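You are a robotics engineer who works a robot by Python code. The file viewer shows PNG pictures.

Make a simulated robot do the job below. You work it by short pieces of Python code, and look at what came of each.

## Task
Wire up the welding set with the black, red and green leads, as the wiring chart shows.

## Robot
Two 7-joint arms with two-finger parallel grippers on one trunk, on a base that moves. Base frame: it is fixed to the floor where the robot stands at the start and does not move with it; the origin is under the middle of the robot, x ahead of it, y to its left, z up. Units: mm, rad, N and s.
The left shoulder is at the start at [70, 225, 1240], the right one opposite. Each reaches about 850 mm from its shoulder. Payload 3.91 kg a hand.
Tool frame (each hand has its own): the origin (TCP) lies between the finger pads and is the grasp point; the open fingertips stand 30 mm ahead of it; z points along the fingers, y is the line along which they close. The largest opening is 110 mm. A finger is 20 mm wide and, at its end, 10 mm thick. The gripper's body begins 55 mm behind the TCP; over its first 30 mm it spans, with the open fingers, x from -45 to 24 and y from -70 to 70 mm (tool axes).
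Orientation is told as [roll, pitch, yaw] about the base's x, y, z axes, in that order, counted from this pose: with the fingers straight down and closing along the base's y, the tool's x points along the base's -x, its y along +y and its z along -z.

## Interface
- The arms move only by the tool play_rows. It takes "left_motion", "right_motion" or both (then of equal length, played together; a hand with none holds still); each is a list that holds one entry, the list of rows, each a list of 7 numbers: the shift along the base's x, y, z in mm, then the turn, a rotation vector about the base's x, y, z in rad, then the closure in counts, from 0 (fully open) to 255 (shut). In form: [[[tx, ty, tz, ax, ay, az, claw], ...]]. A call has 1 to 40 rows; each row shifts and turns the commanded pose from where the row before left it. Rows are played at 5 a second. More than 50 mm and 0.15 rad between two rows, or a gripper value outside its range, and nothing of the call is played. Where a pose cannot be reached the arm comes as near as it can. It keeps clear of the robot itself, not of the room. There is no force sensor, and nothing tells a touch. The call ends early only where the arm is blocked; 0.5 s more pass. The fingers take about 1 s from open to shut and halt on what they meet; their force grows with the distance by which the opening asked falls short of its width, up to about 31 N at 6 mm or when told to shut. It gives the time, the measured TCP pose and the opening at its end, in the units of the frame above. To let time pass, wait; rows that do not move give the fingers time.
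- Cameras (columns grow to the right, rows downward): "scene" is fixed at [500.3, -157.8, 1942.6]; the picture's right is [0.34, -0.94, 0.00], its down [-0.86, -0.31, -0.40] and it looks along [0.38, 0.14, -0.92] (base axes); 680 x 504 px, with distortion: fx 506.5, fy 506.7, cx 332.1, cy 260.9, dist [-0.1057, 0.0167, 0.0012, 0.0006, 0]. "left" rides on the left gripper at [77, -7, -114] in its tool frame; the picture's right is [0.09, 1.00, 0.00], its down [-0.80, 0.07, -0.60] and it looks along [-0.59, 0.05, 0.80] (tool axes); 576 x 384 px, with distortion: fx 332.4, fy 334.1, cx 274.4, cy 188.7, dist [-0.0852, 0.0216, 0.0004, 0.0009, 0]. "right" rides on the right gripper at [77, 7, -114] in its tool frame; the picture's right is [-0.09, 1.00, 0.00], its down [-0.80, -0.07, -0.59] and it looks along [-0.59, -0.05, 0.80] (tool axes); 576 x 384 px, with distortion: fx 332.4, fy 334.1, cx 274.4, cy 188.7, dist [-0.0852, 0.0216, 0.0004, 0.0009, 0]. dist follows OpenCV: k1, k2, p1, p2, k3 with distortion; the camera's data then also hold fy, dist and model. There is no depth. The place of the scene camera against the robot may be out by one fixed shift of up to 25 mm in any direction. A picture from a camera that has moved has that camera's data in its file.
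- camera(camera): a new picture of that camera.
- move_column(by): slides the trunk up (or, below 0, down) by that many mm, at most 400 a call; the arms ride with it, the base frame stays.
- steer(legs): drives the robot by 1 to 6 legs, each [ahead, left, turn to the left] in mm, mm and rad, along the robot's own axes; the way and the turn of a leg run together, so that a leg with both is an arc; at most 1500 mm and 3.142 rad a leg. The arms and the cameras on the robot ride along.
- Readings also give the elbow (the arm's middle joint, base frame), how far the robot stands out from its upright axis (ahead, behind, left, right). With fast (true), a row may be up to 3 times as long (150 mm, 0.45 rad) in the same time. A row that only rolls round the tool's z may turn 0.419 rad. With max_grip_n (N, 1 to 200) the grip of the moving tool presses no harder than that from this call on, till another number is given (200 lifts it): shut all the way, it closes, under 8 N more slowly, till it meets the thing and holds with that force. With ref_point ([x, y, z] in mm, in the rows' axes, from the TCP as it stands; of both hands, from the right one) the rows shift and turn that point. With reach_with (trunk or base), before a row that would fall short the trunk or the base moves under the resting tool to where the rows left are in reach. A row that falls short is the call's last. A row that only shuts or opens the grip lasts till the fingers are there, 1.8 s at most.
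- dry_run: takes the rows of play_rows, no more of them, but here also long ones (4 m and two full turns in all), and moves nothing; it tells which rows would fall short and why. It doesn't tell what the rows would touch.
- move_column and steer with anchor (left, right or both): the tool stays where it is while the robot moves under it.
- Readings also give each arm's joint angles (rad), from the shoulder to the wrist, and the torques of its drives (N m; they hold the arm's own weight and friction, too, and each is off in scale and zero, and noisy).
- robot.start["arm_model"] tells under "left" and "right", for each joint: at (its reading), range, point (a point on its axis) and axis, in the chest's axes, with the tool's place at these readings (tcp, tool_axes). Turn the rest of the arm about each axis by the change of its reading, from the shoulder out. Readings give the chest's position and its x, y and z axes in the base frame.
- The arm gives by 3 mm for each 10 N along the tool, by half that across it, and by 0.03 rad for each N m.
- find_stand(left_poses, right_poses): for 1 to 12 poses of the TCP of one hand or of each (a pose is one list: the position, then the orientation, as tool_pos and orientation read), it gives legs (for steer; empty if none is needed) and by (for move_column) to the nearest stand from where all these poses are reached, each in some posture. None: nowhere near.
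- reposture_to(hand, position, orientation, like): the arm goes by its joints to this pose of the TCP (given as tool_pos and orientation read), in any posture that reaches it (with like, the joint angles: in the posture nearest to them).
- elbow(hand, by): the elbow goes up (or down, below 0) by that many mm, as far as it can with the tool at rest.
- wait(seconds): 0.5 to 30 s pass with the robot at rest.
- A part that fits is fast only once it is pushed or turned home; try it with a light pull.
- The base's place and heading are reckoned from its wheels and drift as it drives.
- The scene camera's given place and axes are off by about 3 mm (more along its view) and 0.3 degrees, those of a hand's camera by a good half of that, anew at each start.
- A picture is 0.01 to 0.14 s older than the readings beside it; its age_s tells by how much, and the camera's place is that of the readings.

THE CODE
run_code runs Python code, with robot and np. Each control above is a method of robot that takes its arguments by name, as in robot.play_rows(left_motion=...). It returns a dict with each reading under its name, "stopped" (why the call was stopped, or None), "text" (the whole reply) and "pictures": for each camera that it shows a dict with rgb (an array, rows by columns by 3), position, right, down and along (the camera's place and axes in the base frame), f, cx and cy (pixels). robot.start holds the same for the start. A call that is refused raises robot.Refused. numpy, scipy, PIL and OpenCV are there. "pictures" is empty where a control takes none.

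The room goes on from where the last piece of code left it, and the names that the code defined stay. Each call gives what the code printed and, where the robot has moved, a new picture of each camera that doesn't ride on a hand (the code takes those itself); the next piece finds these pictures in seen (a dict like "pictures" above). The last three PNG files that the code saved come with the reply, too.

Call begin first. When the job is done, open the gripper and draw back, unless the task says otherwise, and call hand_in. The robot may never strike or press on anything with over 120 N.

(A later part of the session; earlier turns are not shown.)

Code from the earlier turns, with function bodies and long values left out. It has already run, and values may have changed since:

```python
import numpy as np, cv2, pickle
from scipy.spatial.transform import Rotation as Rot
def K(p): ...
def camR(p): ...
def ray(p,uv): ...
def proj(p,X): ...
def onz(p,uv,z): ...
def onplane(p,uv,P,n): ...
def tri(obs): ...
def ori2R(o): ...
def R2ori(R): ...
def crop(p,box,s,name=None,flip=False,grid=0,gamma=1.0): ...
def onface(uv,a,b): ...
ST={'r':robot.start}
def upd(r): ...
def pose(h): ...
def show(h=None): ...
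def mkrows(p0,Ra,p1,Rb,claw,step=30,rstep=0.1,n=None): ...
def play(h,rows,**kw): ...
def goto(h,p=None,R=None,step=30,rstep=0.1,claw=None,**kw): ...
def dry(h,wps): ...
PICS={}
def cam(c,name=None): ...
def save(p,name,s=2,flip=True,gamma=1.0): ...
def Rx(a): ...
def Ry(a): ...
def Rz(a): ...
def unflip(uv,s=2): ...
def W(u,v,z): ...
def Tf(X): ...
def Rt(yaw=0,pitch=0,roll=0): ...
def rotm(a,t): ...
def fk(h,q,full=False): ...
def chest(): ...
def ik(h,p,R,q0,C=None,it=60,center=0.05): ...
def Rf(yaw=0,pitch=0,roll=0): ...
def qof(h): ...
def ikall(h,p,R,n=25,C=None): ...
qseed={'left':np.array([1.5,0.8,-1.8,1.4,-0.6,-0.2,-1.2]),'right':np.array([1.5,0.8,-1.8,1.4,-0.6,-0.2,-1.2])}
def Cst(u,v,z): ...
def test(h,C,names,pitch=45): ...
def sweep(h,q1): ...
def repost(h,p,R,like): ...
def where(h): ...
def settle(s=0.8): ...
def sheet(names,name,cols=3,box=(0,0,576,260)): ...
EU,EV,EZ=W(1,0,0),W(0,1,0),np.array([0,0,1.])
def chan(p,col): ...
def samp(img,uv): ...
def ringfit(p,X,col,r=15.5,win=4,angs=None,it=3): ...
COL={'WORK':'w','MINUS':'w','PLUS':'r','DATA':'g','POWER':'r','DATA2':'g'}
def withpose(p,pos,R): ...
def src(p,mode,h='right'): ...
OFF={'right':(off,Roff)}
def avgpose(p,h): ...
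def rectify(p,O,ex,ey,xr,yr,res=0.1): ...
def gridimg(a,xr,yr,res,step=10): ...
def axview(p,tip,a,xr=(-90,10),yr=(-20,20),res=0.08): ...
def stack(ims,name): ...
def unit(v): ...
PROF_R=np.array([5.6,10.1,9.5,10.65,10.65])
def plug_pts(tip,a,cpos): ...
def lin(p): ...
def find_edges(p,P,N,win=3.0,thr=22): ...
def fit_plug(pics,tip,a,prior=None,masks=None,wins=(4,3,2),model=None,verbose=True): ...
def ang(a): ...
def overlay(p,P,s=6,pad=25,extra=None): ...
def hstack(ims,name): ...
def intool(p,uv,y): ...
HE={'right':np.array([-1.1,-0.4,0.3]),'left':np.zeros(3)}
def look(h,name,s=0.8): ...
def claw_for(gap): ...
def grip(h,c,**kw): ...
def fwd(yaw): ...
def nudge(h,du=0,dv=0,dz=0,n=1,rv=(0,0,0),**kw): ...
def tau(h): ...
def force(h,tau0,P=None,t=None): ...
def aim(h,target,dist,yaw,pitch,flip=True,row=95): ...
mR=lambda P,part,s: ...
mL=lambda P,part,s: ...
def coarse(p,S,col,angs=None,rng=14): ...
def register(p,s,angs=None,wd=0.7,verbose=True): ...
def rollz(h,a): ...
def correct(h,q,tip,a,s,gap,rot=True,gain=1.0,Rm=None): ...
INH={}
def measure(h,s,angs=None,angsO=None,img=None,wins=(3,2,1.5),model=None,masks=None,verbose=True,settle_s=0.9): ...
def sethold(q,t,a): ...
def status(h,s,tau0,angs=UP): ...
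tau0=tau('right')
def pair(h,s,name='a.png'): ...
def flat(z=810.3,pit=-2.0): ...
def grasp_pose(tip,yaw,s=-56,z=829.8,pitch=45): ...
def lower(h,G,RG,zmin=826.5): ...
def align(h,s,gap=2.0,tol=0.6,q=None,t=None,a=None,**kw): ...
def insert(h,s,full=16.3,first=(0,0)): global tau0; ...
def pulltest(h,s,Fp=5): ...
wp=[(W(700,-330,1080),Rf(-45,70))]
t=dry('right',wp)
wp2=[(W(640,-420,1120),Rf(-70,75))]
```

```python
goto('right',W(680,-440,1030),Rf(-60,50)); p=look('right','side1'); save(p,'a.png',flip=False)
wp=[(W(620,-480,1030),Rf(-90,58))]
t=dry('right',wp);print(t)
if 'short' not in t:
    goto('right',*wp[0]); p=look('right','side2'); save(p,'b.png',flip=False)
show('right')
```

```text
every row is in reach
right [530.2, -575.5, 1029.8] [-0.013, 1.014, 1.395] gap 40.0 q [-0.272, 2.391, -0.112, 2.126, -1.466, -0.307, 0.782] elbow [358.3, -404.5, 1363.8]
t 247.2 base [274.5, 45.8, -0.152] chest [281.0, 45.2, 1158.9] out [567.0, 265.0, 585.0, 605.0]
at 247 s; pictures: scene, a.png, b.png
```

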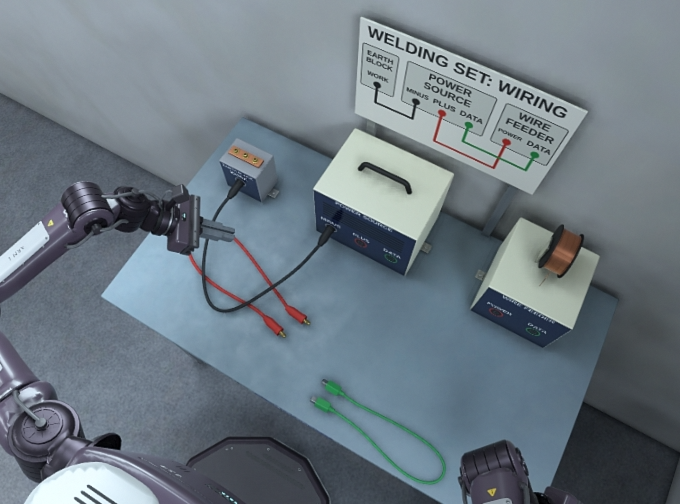

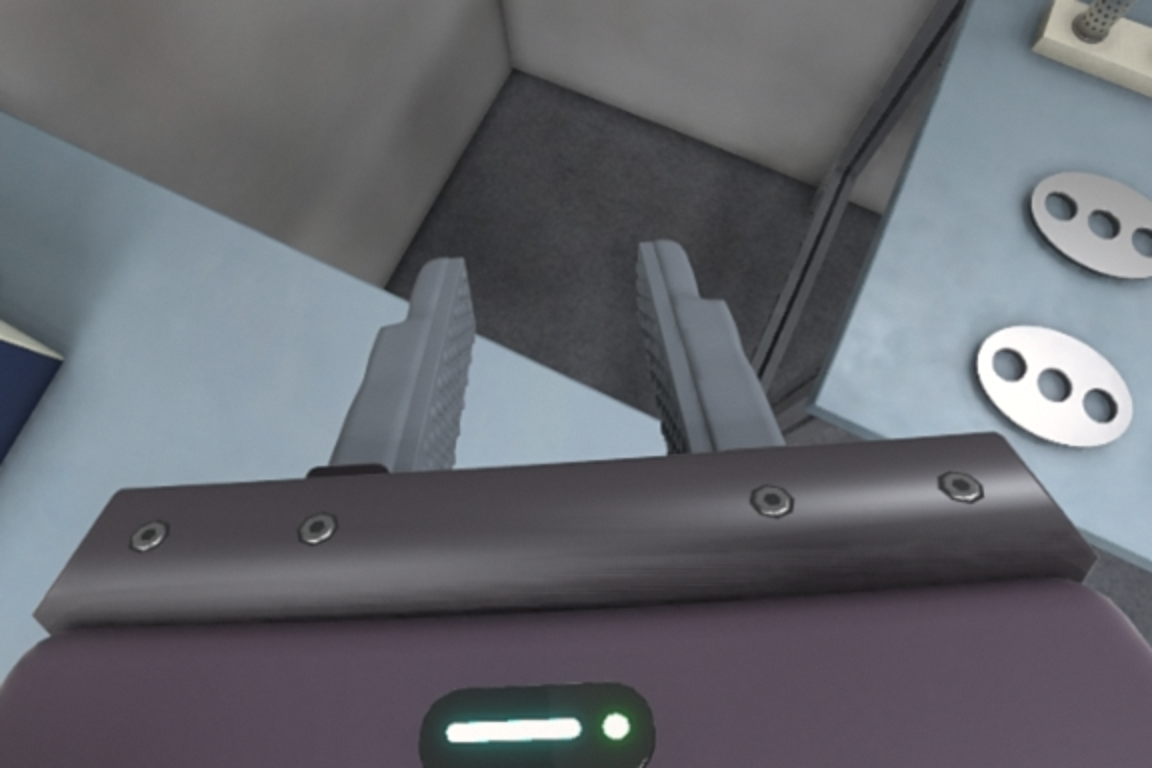

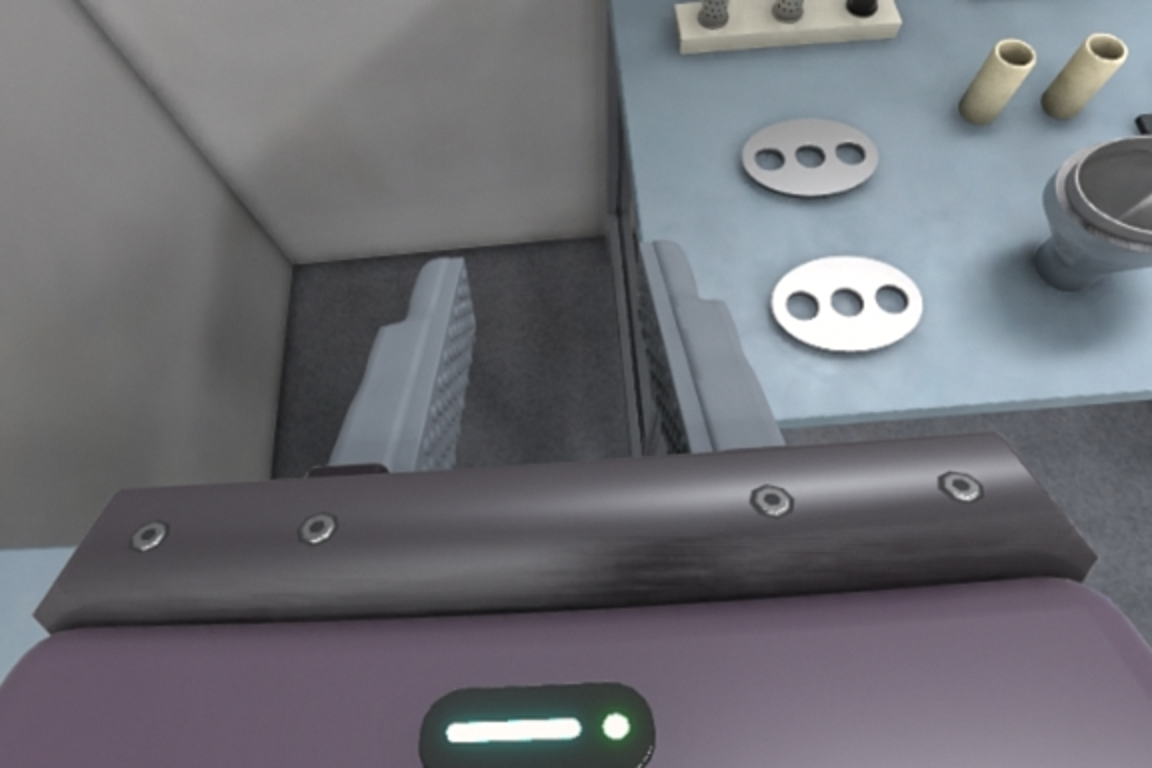

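```python
s1,s2=PICS['side1'],PICS['side2']
X,e=tri([(s1,(527,192)),(s2,(423.5,150.5))]);print('plate1',Tf(X),e); zs=X[2]
X,e=tri([(s1,(551.5,112)),(s2,(405,78))]);print('plate2',Tf(X),e)
print('corner',Tf(onz(s1,(405,204),zs)),'edge',Tf(onz(s2,(575,196),zs)))
B=onz(s2,(532,134),zs);print('grinder foot',Tf(B))
for z in (900,950,1000): print(z,Tf(onz(s2,(575,92),z)),Tf(onz(s2,(535,92),z)))
PR=W(780,-200,1020);RR=Rf(30,50)
q,err,m,el=ik('right',PR,RR,qseed['right']);print(q,err,m,Tf(el)); sweep('right',q)
```

```text
plate1 [ 432.429 -625.225  744.413] [0.02, 0.02]
plate2 [ 433.694 -747.99   745.529] [0.23, 0.23]
corner [ 568.558 -541.792  744.413] edge [ 249.366 -545.604  744.413]
grinder foot [ 275.527 -639.406  744.413]
900 [ 348.385 -597.044  900.   ] [ 385.334 -599.686  900.   ]
950 [ 400.172 -562.564  950.   ] [ 429.872 -564.688  950.   ]
1000 [ 451.959 -528.084 1000.   ] [ 474.41  -529.689 1000.   ]
[ 1.746  1.606 -1.626  2.145 -0.803  0.018 -1.509] 3.152681735894458e-13 0.3687290929778082 [ 352.289 -432.864 1159.385]
0.0 tcp [ 614. -478. 1031.] wrist [ 613. -317. 1132.] elbow [ 419. -338. 1363.]
0.12 tcp [ 590. -493. 1017.] wrist [ 591. -350. 1143.] elbow [ 365. -361. 1352.]
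0.25 tcp [ 583. -489.  991.] wrist [ 573. -372. 1140.] elbow [ 321. -382. 1326.]
0.38 tcp [ 595. -467.  962.] wrist [ 566. -380. 1129.] elbow [ 291. -399. 1290.]
0.5 tcp [ 626. -429.  941.] wrist [ 571. -376. 1116.] elbow [ 278. -413. 1249.]
0.62 tcp [ 667. -379.  936.] wrist [ 587. -361. 1107.] elbow [ 281. -423. 1211.]
0.75 tcp [ 712. -321.  949.] wrist [ 609. -336. 1108.] elbow [ 297. -429. 1181.]
0.88 tcp [ 751. -260.  979.] wrist [ 633. -306. 1120.] elbow [ 323. -433. 1163.]
1.0 tcp [ 780. -200. 1020.] wrist [ 654. -273. 1142.] elbow [ 352. -433. 1159.]
at 247 s; pictures: none, as the robot has not moved
```

```python
repost('right',PR,RR,q); show('right')
goto('right',W(840,-100,1010),Rf(10,50))
r=upd(robot.steer(legs=[[0,0,-0.015],[12,-220,0]])); print(Tf(np.r_[ST['r']['robot x, y, heading'][:2],0])); show()
lp=[p for p in PICS.values() if p.get('hand')=='left']
offL=np.mean([p['R'].T@(p['position']-p['tcp']) for p in lp],0); print(len(lp),offL,np.std([p['R'].T@(p['position']-p['tcp']) for p in lp],0))
RoffL=Rot.from_matrix([p['R'].T@camR(p) for p in lp]).mean().as_matrix(); print(RoffL.T)
p=look('right','f0'); save(p,'a.png',flip=False)
```

```text
right [735.6, -330.4, 1020.2] [0.001, 0.867, -2.79] gap 40.0 q [1.328, 1.616, -1.187, 2.157, -0.812, 0.033, -1.485] elbow [271.0, -485.0, 1158.1]
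t 251.6 base [274.5, 45.8, -0.152] chest [282.3, 43.1, 1152.5] out [567.0, 265.0, 584.0, 592.0]
[ 277.925 -123.054    0.   ]
left [825.8, -5.7, 1018.8] [-0.006, 0.873, 1.999] gap 2.9 q [1.114, 1.358, -0.929, 1.871, -0.976, 0.339, -1.925] elbow [483.3, 313.5, 1138.1]
right [779.8, -460.0, 1007.6] [-0.004, 0.879, 3.133] gap 40.0 q [1.351, 1.098, -1.204, 2.096, -1.072, -0.599, -0.977] elbow [391.7, -683.1, 1130.1]
t 255.2 base [253.1, -168.3, -0.171] chest [257.1, -170.0, 1159.0] out [602.0, 265.0, 584.0, 557.0]
4 [  76.074   -6.807 -114.359] [0.93  0.566 0.787]
[[ 0.088  0.996 -0.001]
 [-0.801  0.07  -0.595]
 [-0.592  0.053  0.804]]
at 256 s; pictures: scene, a.png
```

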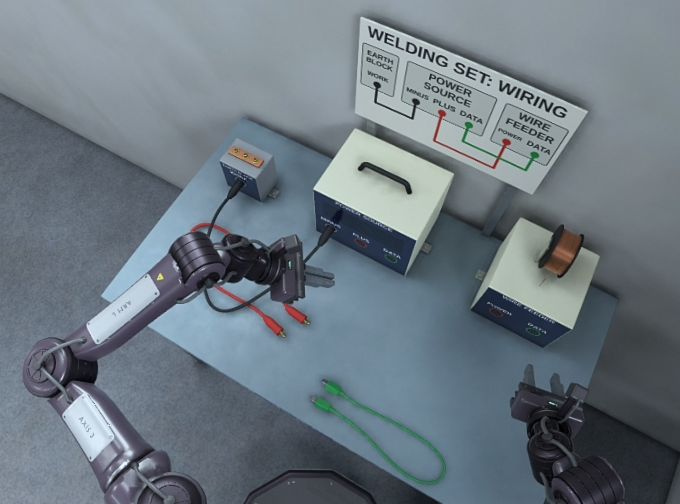

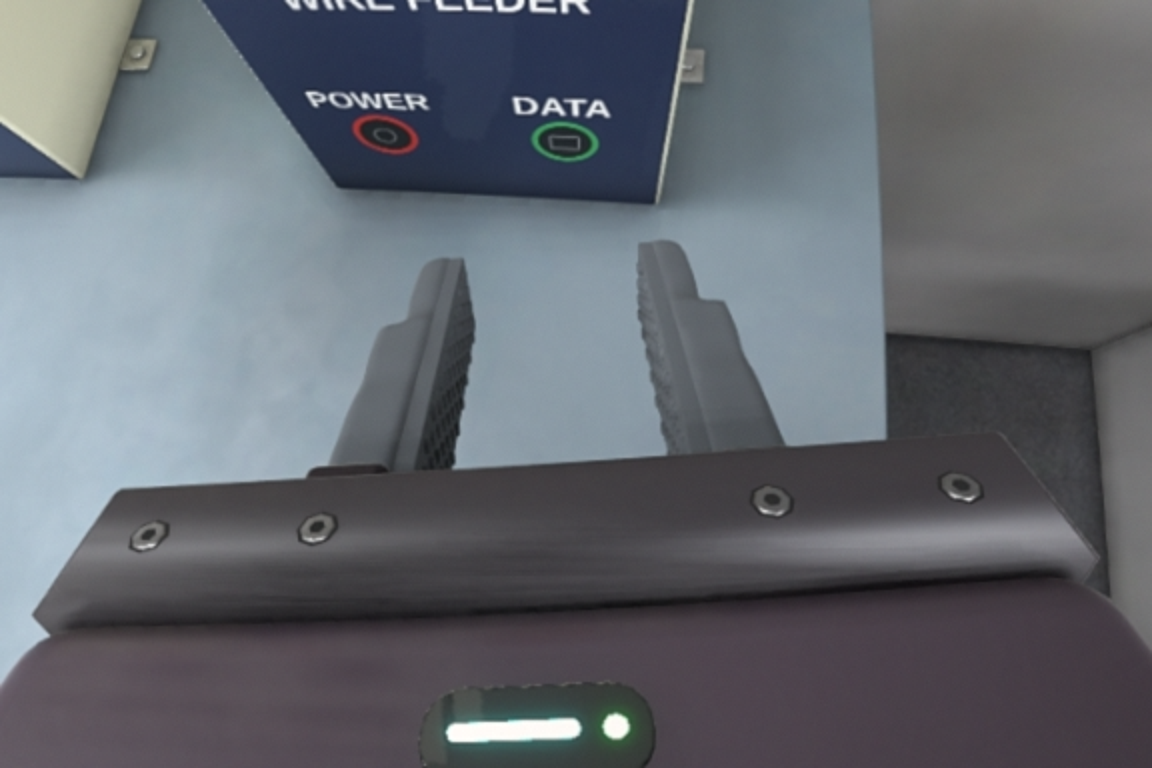

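```python
OFF['left']=(np.array([76.4,-6.8,-114.6]),RoffL)
goto('left',W(760,300,1000),Rf(-55,45))
vs=[((900,-290,915),0,62),((925,-325,890),0,55),((900,-215,905),0,60),((890,-90,915),10,65),((895,20,910),15,62),((915,70,895),5,58)]
t=dry('right',[(W(*P),Rf(y,pt)) for P,y,pt in vs]); print(t)
if 'short' not in t:
  for i,(P,y,pt) in enumerate(vs):
    goto('right',W(*P),Rf(y,pt)); look('right','f%d'%(i+1))
  sheet(['f%d'%i for i in range(1,7)],'a.png')
```

```text
every row is in reach
goto err right [-1.863 -0.116  3.1  ] [ 0.003 -0.     0.002]
goto err right [ 2.218  0.209 -2.7  ] [-0.008  0.    -0.005]
at 270 s; pictures: scene, a.png
```

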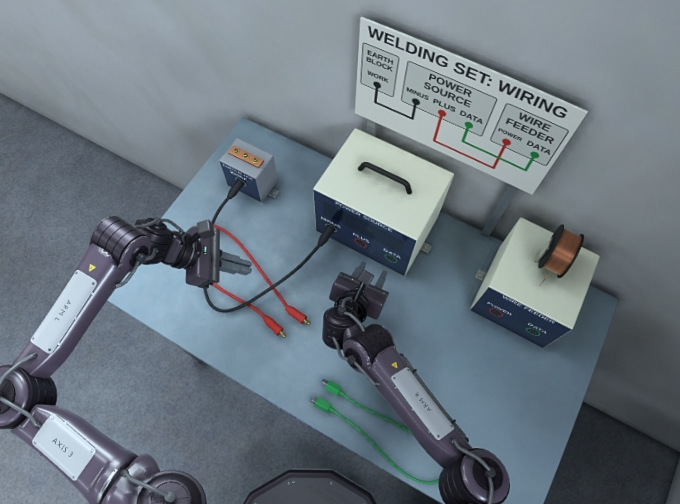

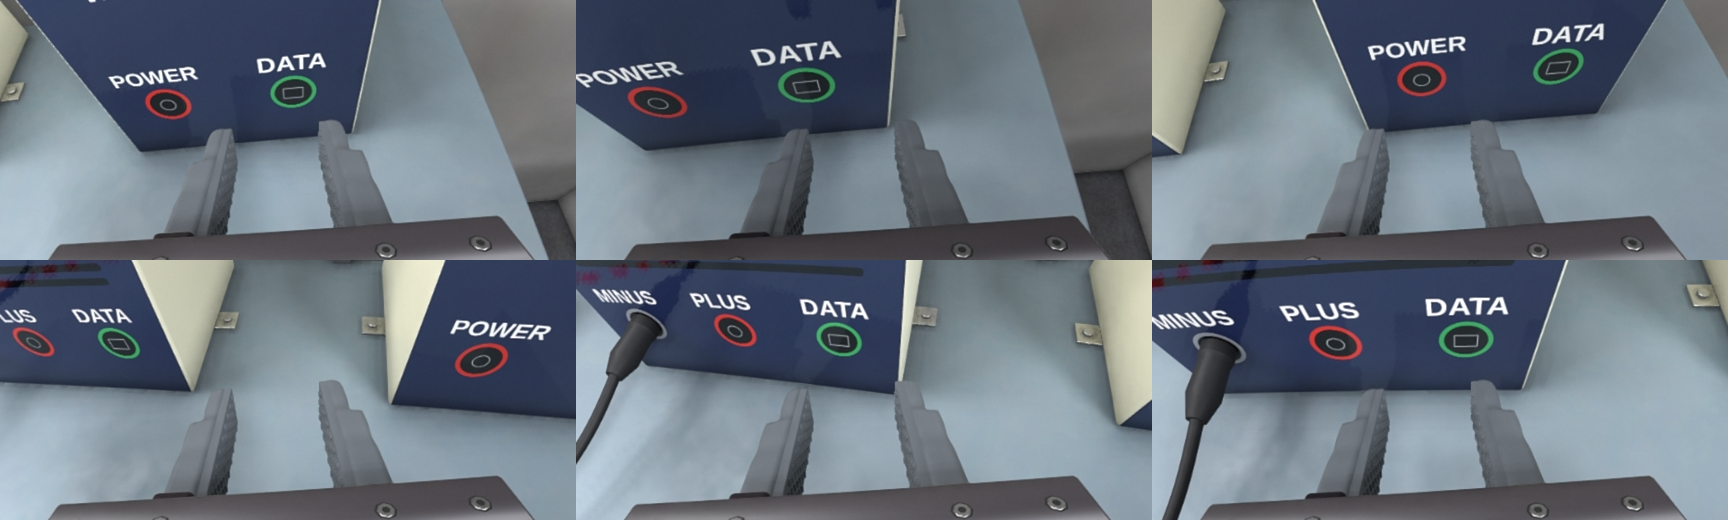

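```python
guess2={'POWER':{'f0':(192.5,67),'f1':(168,104),'f2':(82,102),'f3':(269,78),'f4':(481,100)},
'DATA2':{'f0':(282,71),'f1':(293,91),'f2':(230,85),'f3':(406,66)},
'PLUS':{'f4':(33,82),'f5':(159,70),'f6':(184,83)},
'DATA':{'f4':(118,83),'f5':(263,80),'f6':(314,80)}}
NS={}
for s,g in guess2.items():
    X,_=tri([(PICS[n],uv) for n,uv in g.items()]); ob=[]
    for n,uv in g.items():
        f=ringfit(PICS[n],onplane(PICS[n],uv,X,EU),COL[s],r=14.6); ob.append((PICS[n],f['uv']))
        c=PICS[n]['position']; print('   ',s,n,'by ring size',Tf(c+(f['X']-c)*14.6/f['r']).round(1))
    X,e=tri(ob); NS[s]=X; print('==',s,Tf(X),e)
```

```text
POWER f0 by ring size [ 992.4 -210.7  858. ]
    POWER f1 by ring size [ 992.4 -211.1  858.4]
    POWER f2 by ring size [ 992.7 -211.   858.2]
    POWER f3 by ring size [ 993.  -211.4  858. ]
    POWER f4 by ring size [ 993.6 -211.5  857.9]
== POWER [ 992.399 -211.155  858.604] [0.38, 0.16, 0.12, 0.3, 0.44]
    DATA2 f0 by ring size [ 992.9 -301.   858.5]
    DATA2 f1 by ring size [ 993.1 -301.3  858.5]
    DATA2 f2 by ring size [ 993.6 -300.9  858. ]
    DATA2 f3 by ring size [ 993.8 -301.8  857.8]
== DATA2 [ 992.471 -301.174  859.331] [0.14, 0.13, 0.14, 0.05]
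    PLUS f4 by ring size [991.  134.5 857.7]
    PLUS f5 by ring size [990.9 134.4 857.7]
    PLUS f6 by ring size [990.2 133.9 858.3]
== PLUS [990.689 134.175 857.931] [0.12, 0.07, 0.14]
    DATA f4 by ring size [991.1  53.9 858.3]
    DATA f5 by ring size [991.5  54.2 857.8]
    DATA f6 by ring size [990.7  53.7 858.5]
== DATA [990.852  53.81  858.48 ] [0.12, 0.18, 0.14]
at 270 s; pictures: none, as the robot has not moved
```

```python
SOCK={'PLUS':W(990.7,134.2,858),'DATA':W(990.95,54.0,858),'POWER':W(992.5,-211.2,858),'DATA2':W(992.95,-301.2,858),'MINUS':W(990.3,214.2,858),'WORK':W(989,474.2,858)}
TH=-0.165; EU,EV=W(1,0,0),W(0,1,0)
for s in SOCK: print(s,Tf(SOCK[s]))
p=look('left','tmp',0)
for uv,y in [((314,221),-55),((323,296),-55),((789,262),55),((768,322),55)]: print(intool(p,(np.array(uv)+.5)/2-.5,y))
goto('right',W(800,-250,990),Rf(30,50))
grip('left',claw_for(34))
vs=[((770,250,900),-55,35),((765,250,890),-90,45),((765,215,885),-90,22)]
t=dry('left',[(W(*P),Rf(y,pt)) for P,y,pt in vs]); print(t)
if 'short' not in t:
  for i,(P,y,pt) in enumerate(vs):
    goto('left',W(*P),Rf(y,pt)); look('left','r%d'%(i+2))
  sheet(['r2','r3','r4'],'a.png'); show('left')
```

```text
PLUS [991.359 129.245 858.   ]
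DATA [991.208  49.045 858.   ]
POWER [ 991.432 -216.16   858.   ]
DATA2 [ 991.432 -306.161  858.   ]
MINUS [991.359 209.246 858.   ]
WORK [991.359 469.249 858.   ]
[ 11.598 -55.     27.13 ]
[ -8.06  -55.     27.181]
[12.407 55.    24.077]
[-4.539 55.    24.988]
gap 34.1
every row is in reach
left [789.7, 85.7, 885.2] [-0.003, 0.391, 1.406] gap 34.1 q [1.723, 1.194, -1.855, 1.574, -1.265, 0.412, -2.723] elbow [532.5, 285.1, 1175.7]
t 280.8 base [253.1, -168.4, -0.171] chest [257.5, -169.0, 1162.9] out [563.0, 265.0, 564.0, 542.0]
at 281 s; pictures: scene, a.png
```

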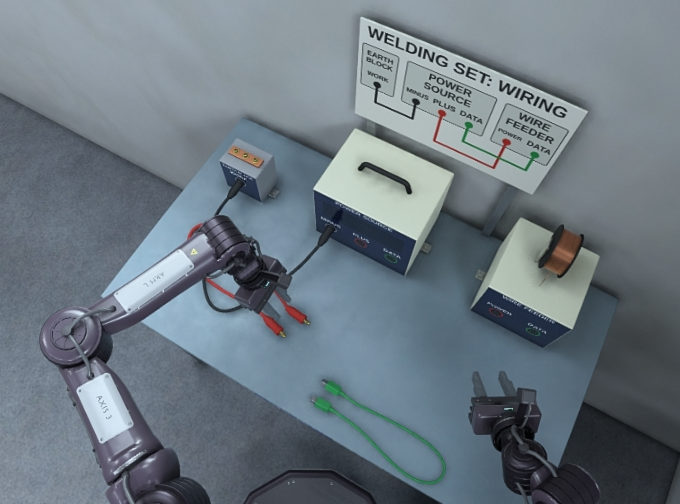

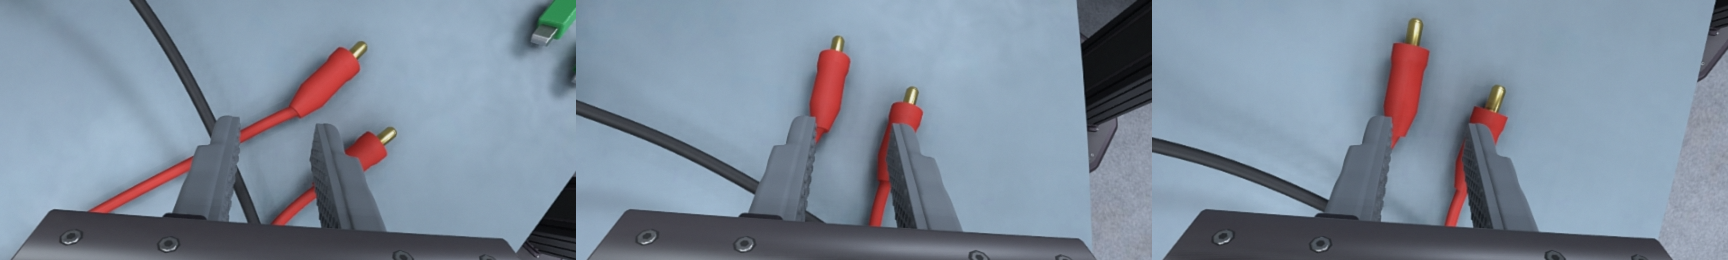

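```python
HE['left']=np.array([-0.55,2.2,0])
for n in('r2','r3','r4'): PICS[n]['position']=PICS[n]['position']+camR(PICS[n])@HE['left']
k=PICS; ps=[k[n] for n in('r2','r3','r4')]
tA,e=tri(list(zip(ps,[(365,43),(262.5,36),(264,18)])));print(Tf(tA),e)
rA,e=tri(list(zip(ps,[(294,111),(249,128),(247,134)])));print(Tf(rA),e)
tB,e=tri(list(zip(ps,[(396,129),(336,87),(346,85)])));print(Tf(tB),e)
tA,aA=fit_plug(ps,tA,unit((tA-rA)*[1,1,0]),masks=[lambda P,part,s:s>-55]*3);print('A',Tf(tA),ang(aA))
tB,aB=fit_plug(ps,tB,fwd(-100),masks=[lambda P,part,s:s>-24]*3,prior=lambda t,a:np.array([(t[2]-tA[2])/1,a[2]/0.02]));print('B',Tf(tB),ang(aB))
hstack([overlay(p,np.r_[plug_pts(tA,aA,p['position'])[0],plug_pts(tB,aB,p['position'])[0]],s=3.5) for p in ps],'a.png')
# the black cable
for a,b in [((235,180),(230,215)),((205,110),(180,186))]: pass
for uv in [(150,170),(180,188),(240,217)]: print('black at z810',Tf(onz(k['r3'],uv,810)),'z825',Tf(onz(k['r3'],uv,825)))
```

```text
[774.624 139.175 812.664] [1.19, 0.67, 0.89]
[780.6   207.425 812.382] [1.73, 1.92, 0.2]
[721.241 172.566 813.123] [2.23, 0.93, 1.55]
  n 69 med|r| 0.92 bias by part [-0.62, 0.97, -1.19, -0.32]
  n 70 med|r| 0.69 bias by part [-0.65, 0.81, 0.34, 0.59]
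  n 60 med|r| 0.72 bias by part [-0.03, -0.75, 0.26, -0.68]
A [775.223 139.545 811.268] [-95.75   1.19]
  n 49 med|r| 1.22 bias by part [-0.47, 0.59, -1.33, -0.49]
  n 49 med|r| 0.69 bias by part [-0.43, 0.97, 0.17, 0.79]
  n 55 med|r| 0.81 bias by part [-0.6, 1.23, 0.5, -0.03]
B [721.729 172.906 810.731] [-100.72    0.12]
black at z810 [840.692 239.84  810.   ] z825 [835.751 242.524 825.   ]
black at z810 [820.024 250.118 810.   ] z825 [816.535 252.081 825.   ]
black at z810 [780.076 265.915 810.   ] z825 [779.395 266.767 825.   ]
at 281 s; pictures: a.png
```

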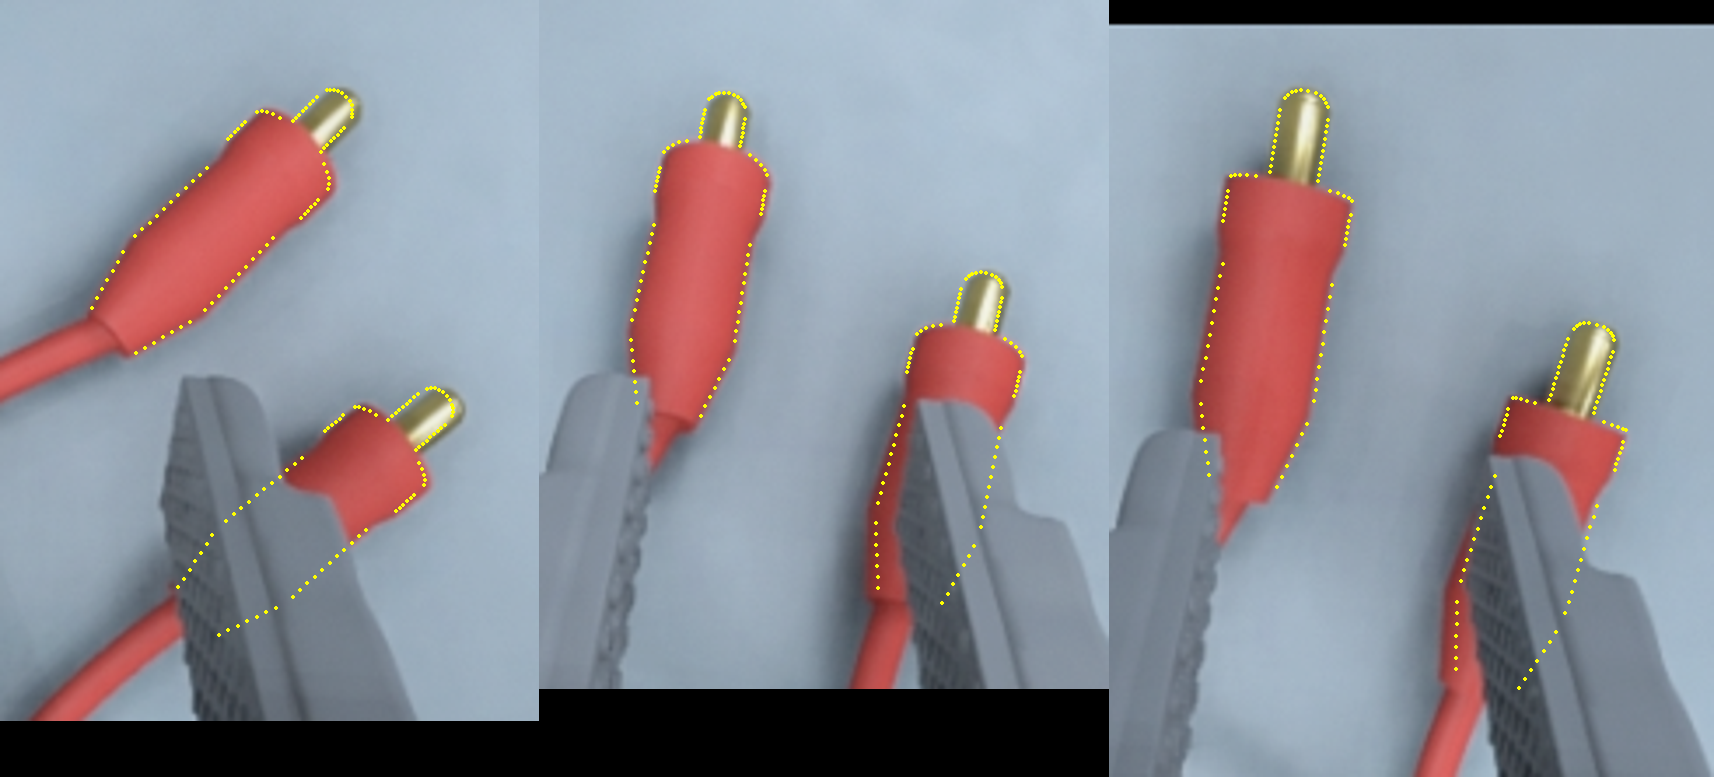

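```python
G,RG=grasp_pose(tA,-95.8,s=-55.5)
print(dry('left',[(G+[0,0,32],RG),(G,RG),(G+[0,0,25],RG),(W(790,120,865),Rf(-85,45)),(W(850,100,885),Rf(-45,45)),(W(915,129,878),Rf(0,45)),(W(955,129,878),Rf(0,45))]))
goto('left',G+[0,0,32],RG); p=look('left','h0'); print(where('left'),Tf(G))
t_,a_=fit_plug([p],tA,aA,prior=flat(811,0),masks=[lambda P,part,s:s>-50],wins=(6,4,2)); print(Tf(t_),ang(a_))
G,RG=grasp_pose(t_,ang(a_)[0],s=-55.5)
lower('left',G,RG,zmin=825); p=look('left','h1'); save(p,'a.png',flip=False)
t1,a1=fit_plug([p],t_,a_,prior=flat(811,0),masks=[lambda P,part,s:s>-25]); print(Tf(t1),ang(a1),'in tool',p['R'].T@(t1-p['tcp']))
```

```text
every row is in reach
(array([780.8, 194.7, 861.6]), array([-95.89,  44.75,  -0.28])) [780.831 194.761 829.8  ]
  n 65 med|r| 0.42 bias by part [-0.48, 0.33, 0.05, -0.02]
[775.824 139.937 811.028] [-95.57  -0.02]
  z 832.1 F [-0.4  0.1  0.3]
  z 832.5 F [-0.3 -0.1 -0.1]
  z 830.1 F [-0.4 -0.  -0.1]
  z 828.9 F [-0.3 -0.1 -0.1]
  z 828.3 F [ 0.5 -0.3  1.3]
  z 828.3 F [-1.9 -0.4  4.4]
(array([782.2, 193.9, 828.3]), array([-95.47,  45.38,  -0.04])) [-0.3 -0.8 -0.4]
  n 44 med|r| 0.57 bias by part [-0.97, 0.39, 0.04, -0.04]
[776.094 139.637 811.016] [-95.41   0.  ] in tool [25.494  1.246 51.57 ]
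at 294 s; pictures: scene, a.png
```

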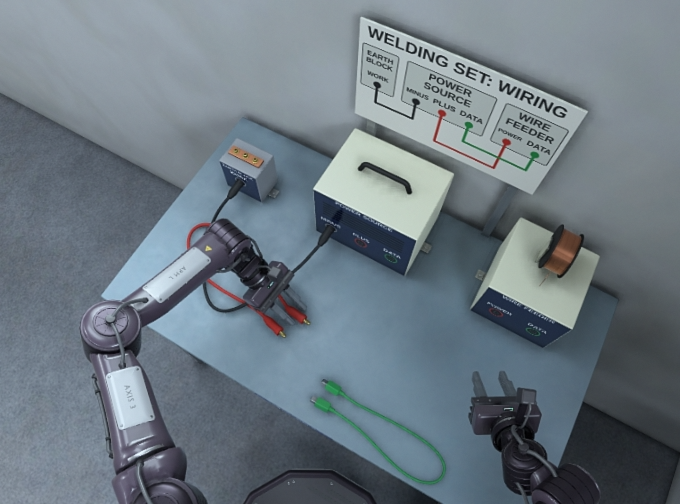

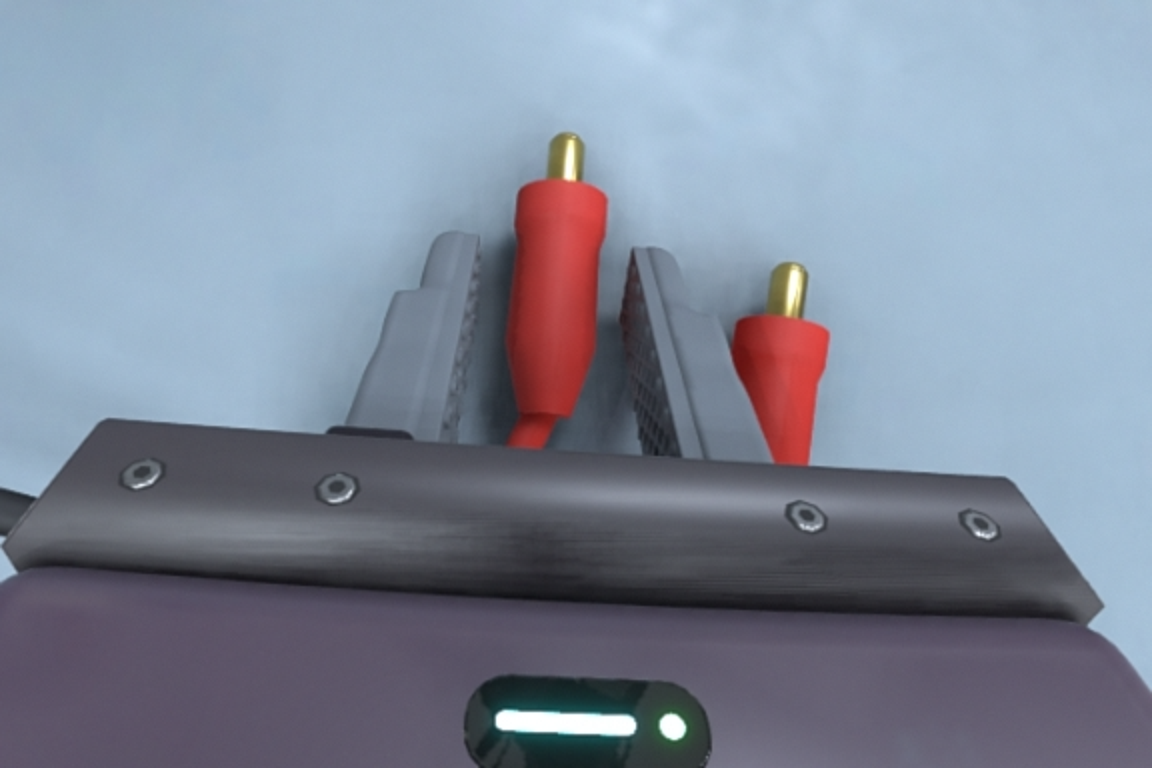

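```python
nudge('left',dz=0.6); grip('left',255); p=look('left','h3')
t3,a3=fit_plug([p],t1,a1,prior=flat(811,0),masks=[lambda P,part,s:s>-25]); print(Tf(t3),ang(a3)); sethold(p,t3,a3)
nudge('left',0,-8,14,n=3)
goto('left',W(792,110,858),Rf(-85,45),step=12,rstep=0.06)
s1=cam('scene')
goto('left',W(850,90,880),Rf(-45,45),step=12,rstep=0.06)
R=Rf(0,45); P=SOCK['PLUS']-22*EU-R@INH['t']; goto('left',P,R,step=12,rstep=0.06)
p=look('left','i0'); save(p,'a.png',flip=False); crop(s1,(80,140,420,440),3,'b.png'); show()
```

```text
gap 19.9
  n 45 med|r| 0.62 bias by part [-0.81, 0.26, 0.18, -0.4]
[775.88  140.636 811.021] [-95.53   0.02]
in hand {'t': array([24.918,  0.517, 51.581]), 'a': array([0.703, 0.003, 0.712])}
left [923.0, -23.4, 877.1] [0.002, 0.784, 2.979] gap 19.9 q [1.286, 1.002, -1.499, 1.717, -0.703, -0.609, -1.164] elbow [570.3, 252.1, 1113.8]
right [747.5, -377.7, 990.3] [0.011, 0.877, -2.776] gap 40.0 q [0.869, 0.97, -0.735, 2.19, -1.105, -0.55, -1.34] elbow [388.8, -666.1, 1056.7]
t 306.8 base [253.1, -168.4, -0.171] chest [258.5, -169.3, 1161.8] out [664.0, 265.0, 537.0, 543.0]
at 307 s; pictures: scene, a.png, b.png
```

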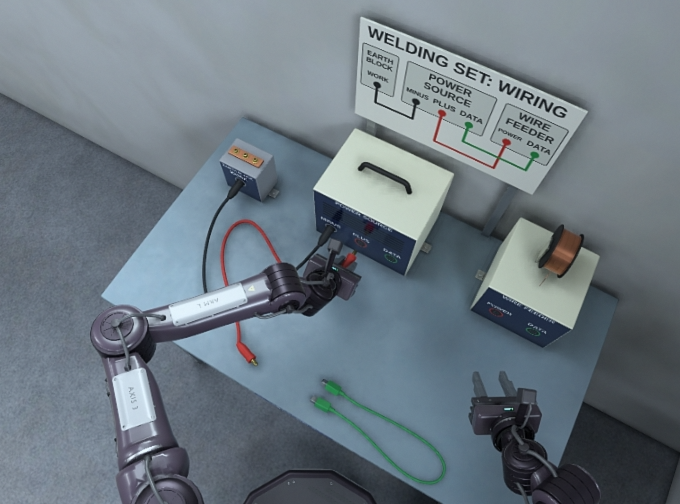

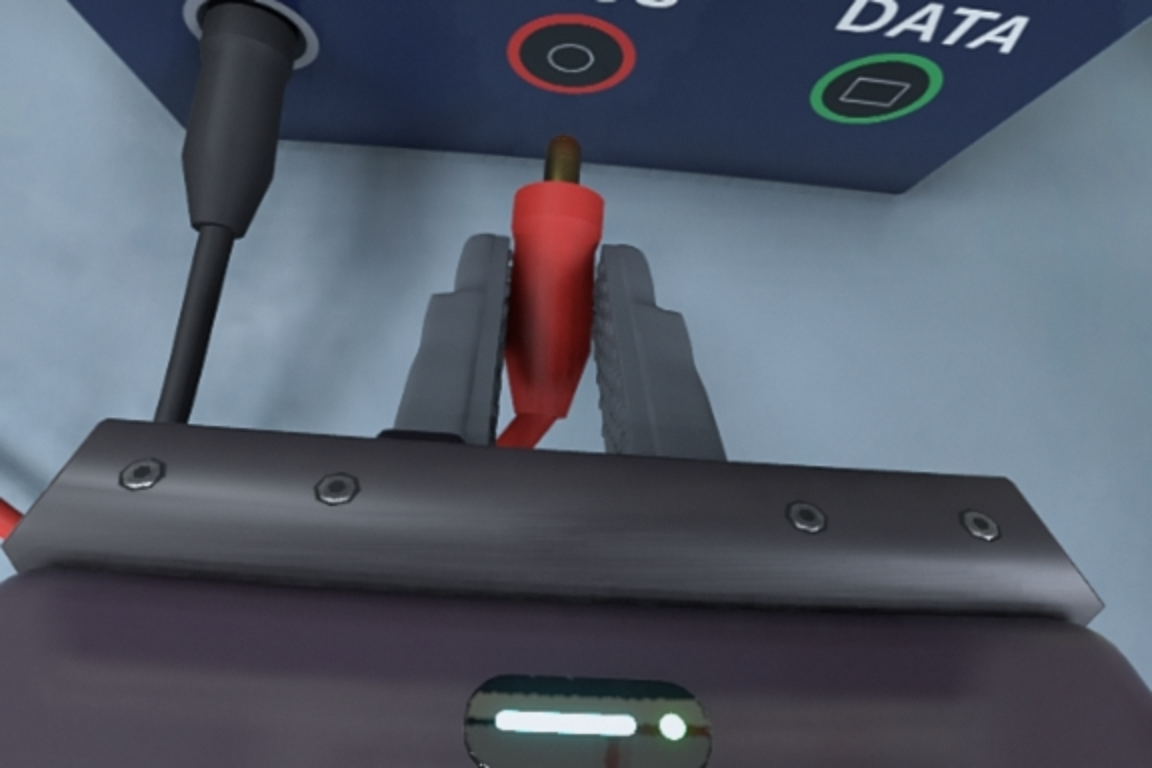

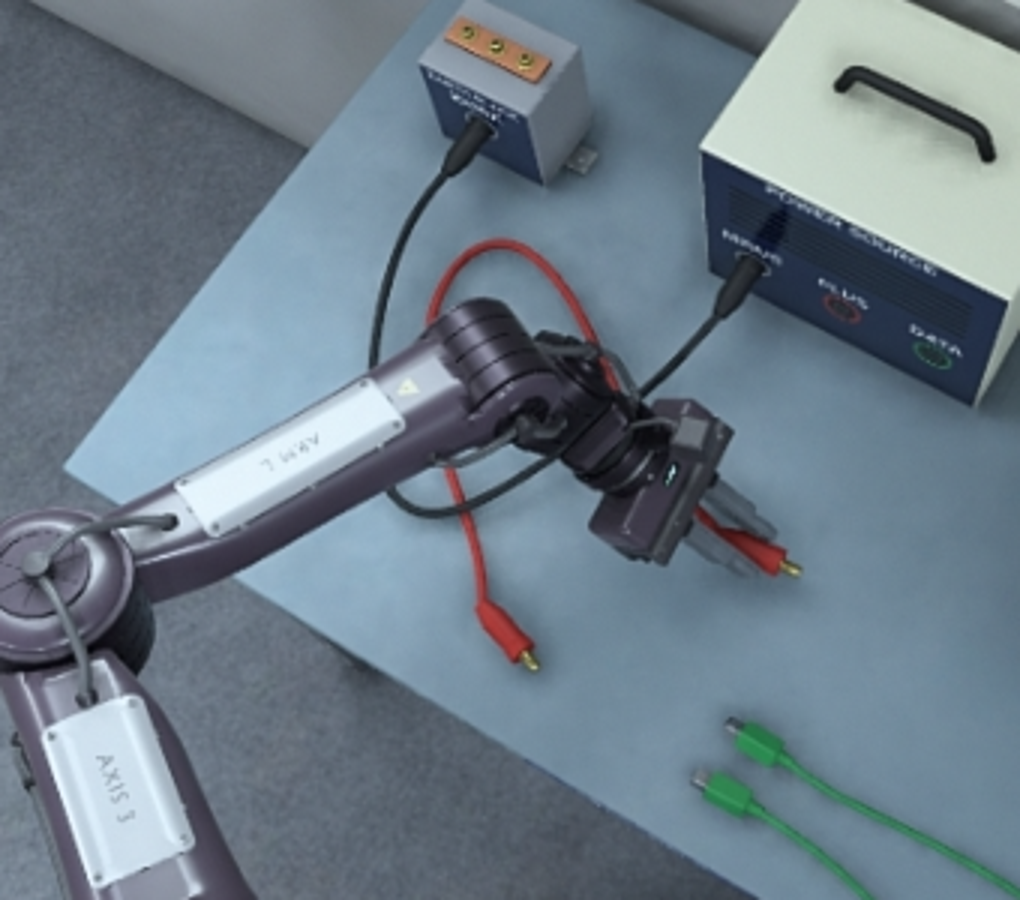

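```python
grip('right',250)
goto('right',W(830,-170,975),Rf(55,55))
print(rollz('right',np.pi)); 
P,R=aim('right',SOCK['PLUS']-10*EU,280,62,62,flip=False,row=85); print(Tf(P))
wp=[(P+W(-30,-50,20),R),(P,R)]
t=dry('right',wp);print(t)
if 'short' not in t:
    for a,b in wp: goto('right',a,b)
    ql,qr,t5,a5=measure('left','PLUS',img='a.png',wins=(4,3,1.5)); show()
```

```text
gap 1.7
True
[921.878   2.467 915.537]
every row is in reach
  reg left shift [ 0.68  1.54 -2.7 ] ring dist - read -3.62 n 72 rms 0.01
  reg right shift [-0.46 -0.52 -2.38] ring dist - read 1.13 n 72 rms 0.05
  n 24 med|r| 0.14 bias by part [-0.05, -0.53, None, -0.02]
  n 58 med|r| 0.31 bias by part [-0.35, -0.39, 0.04, -0.07]
pred [-21.87   1.5   -2.53] [-0.16 -0.48] FIT [-21.7    0.88  -1.96] [-1.95 -0.01]
left [923.2, -22.7, 876.9] [0.002, 0.784, 2.979] gap 19.9 q [1.292, 1.005, -1.496, 1.723, -0.714, -0.609, -1.157] elbow [567.4, 249.9, 1114.8]
right [911.2, -147.7, 914.7] [0.001, -1.089, 0.914] gap 1.7 q [0.827, 0.082, -0.672, 1.18, -0.813, -0.339, 0.625] elbow [514.2, -453.8, 969.7]
t 315.6 base [253.1, -168.4, -0.171] chest [259.4, -168.8, 1158.6] out [676.0, 265.0, 539.0, 312.0]
at 316 s; pictures: scene, a.png
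```

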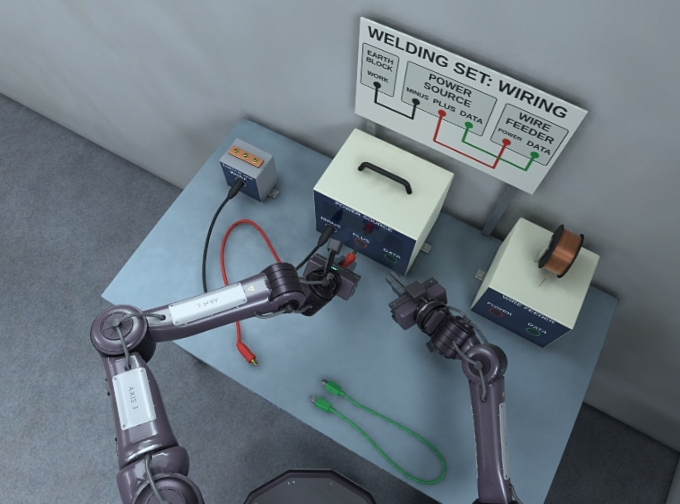

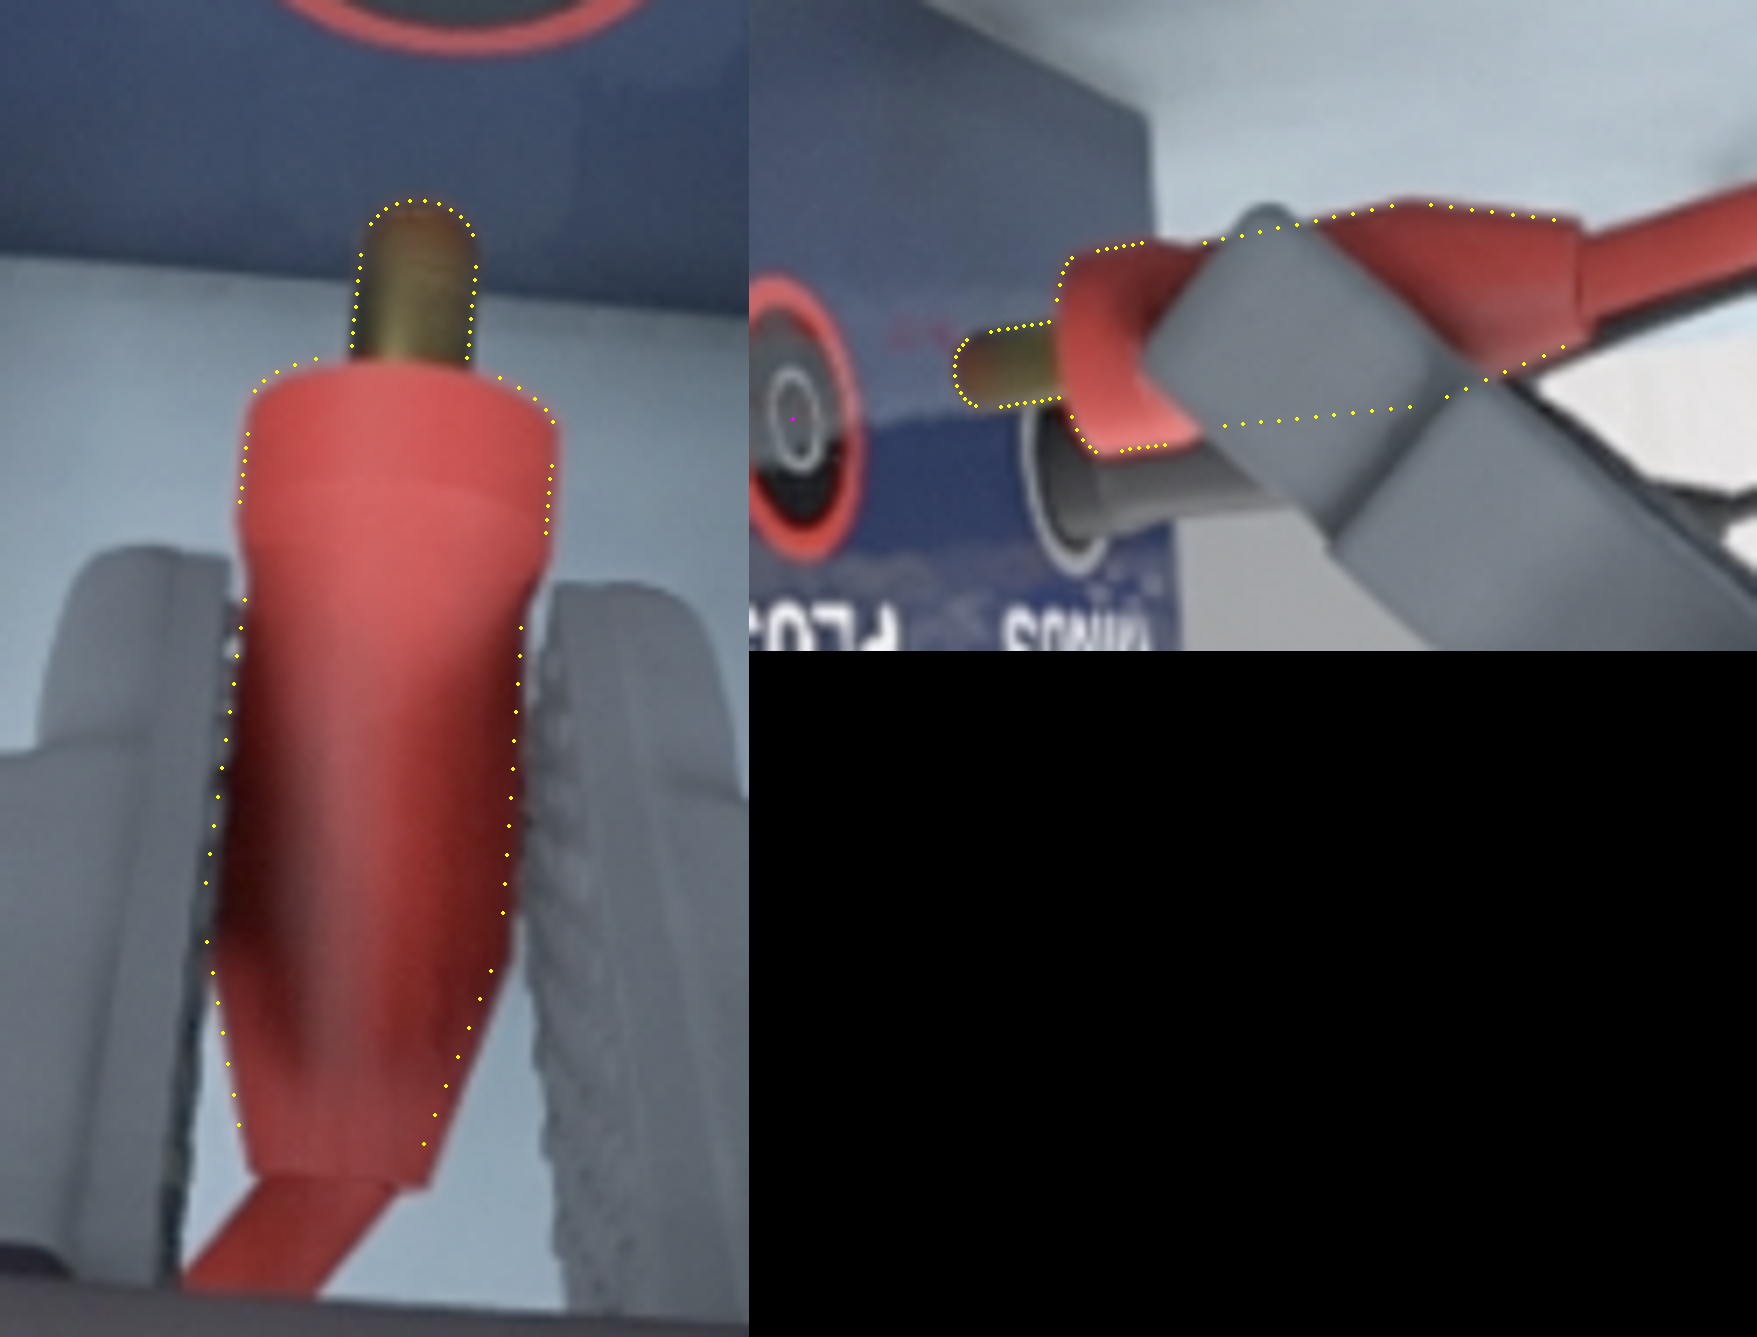

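```python
HE['left']=np.array([-0.55,2.2,2.5])
mAll=lambda P,part,s:(s>-26)|(s<-54)
PROF_R=PROF_R+0.15
ph=look('left','mh');po=look('right','mo',0);ql=register(ph,'PLUS');qr=register(po,'PLUS',wd=0.3)
t5,a5=fit_plug([ql,qr],t5,fwd(0),masks=[mAll,mL],wins=(4,3,2.5)); print(Tf(t5-SOCK['PLUS']),ang(a5))
hstack([overlay(q,plug_pts(t5,a5,q['position'])[0],s=7,pad=20) for q in(ql,qr)],'b.png')
sethold(ql,t5,a5)
```

```text
reg left shift [ 0.71  1.67 -0.73] ring dist - read -1.32 n 72 rms 0.01
  reg right shift [-0.46 -0.53 -2.42] ring dist - read 1.11 n 72 rms 0.06
  n 56 med|r| 0.47 bias by part [-0.53, -0.56, 0.42, -0.23]
  n 56 med|r| 0.26 bias by part [-0.04, -0.56, -0.0, -0.33]
[-21.854   0.942  -1.742] [-1.25  0.28]
in hand {'t': array([24.112,  1.19 , 52.452]), 'a': array([0.712, 0.022, 0.702])}
at 316 s; pictures: scene, b.png
```

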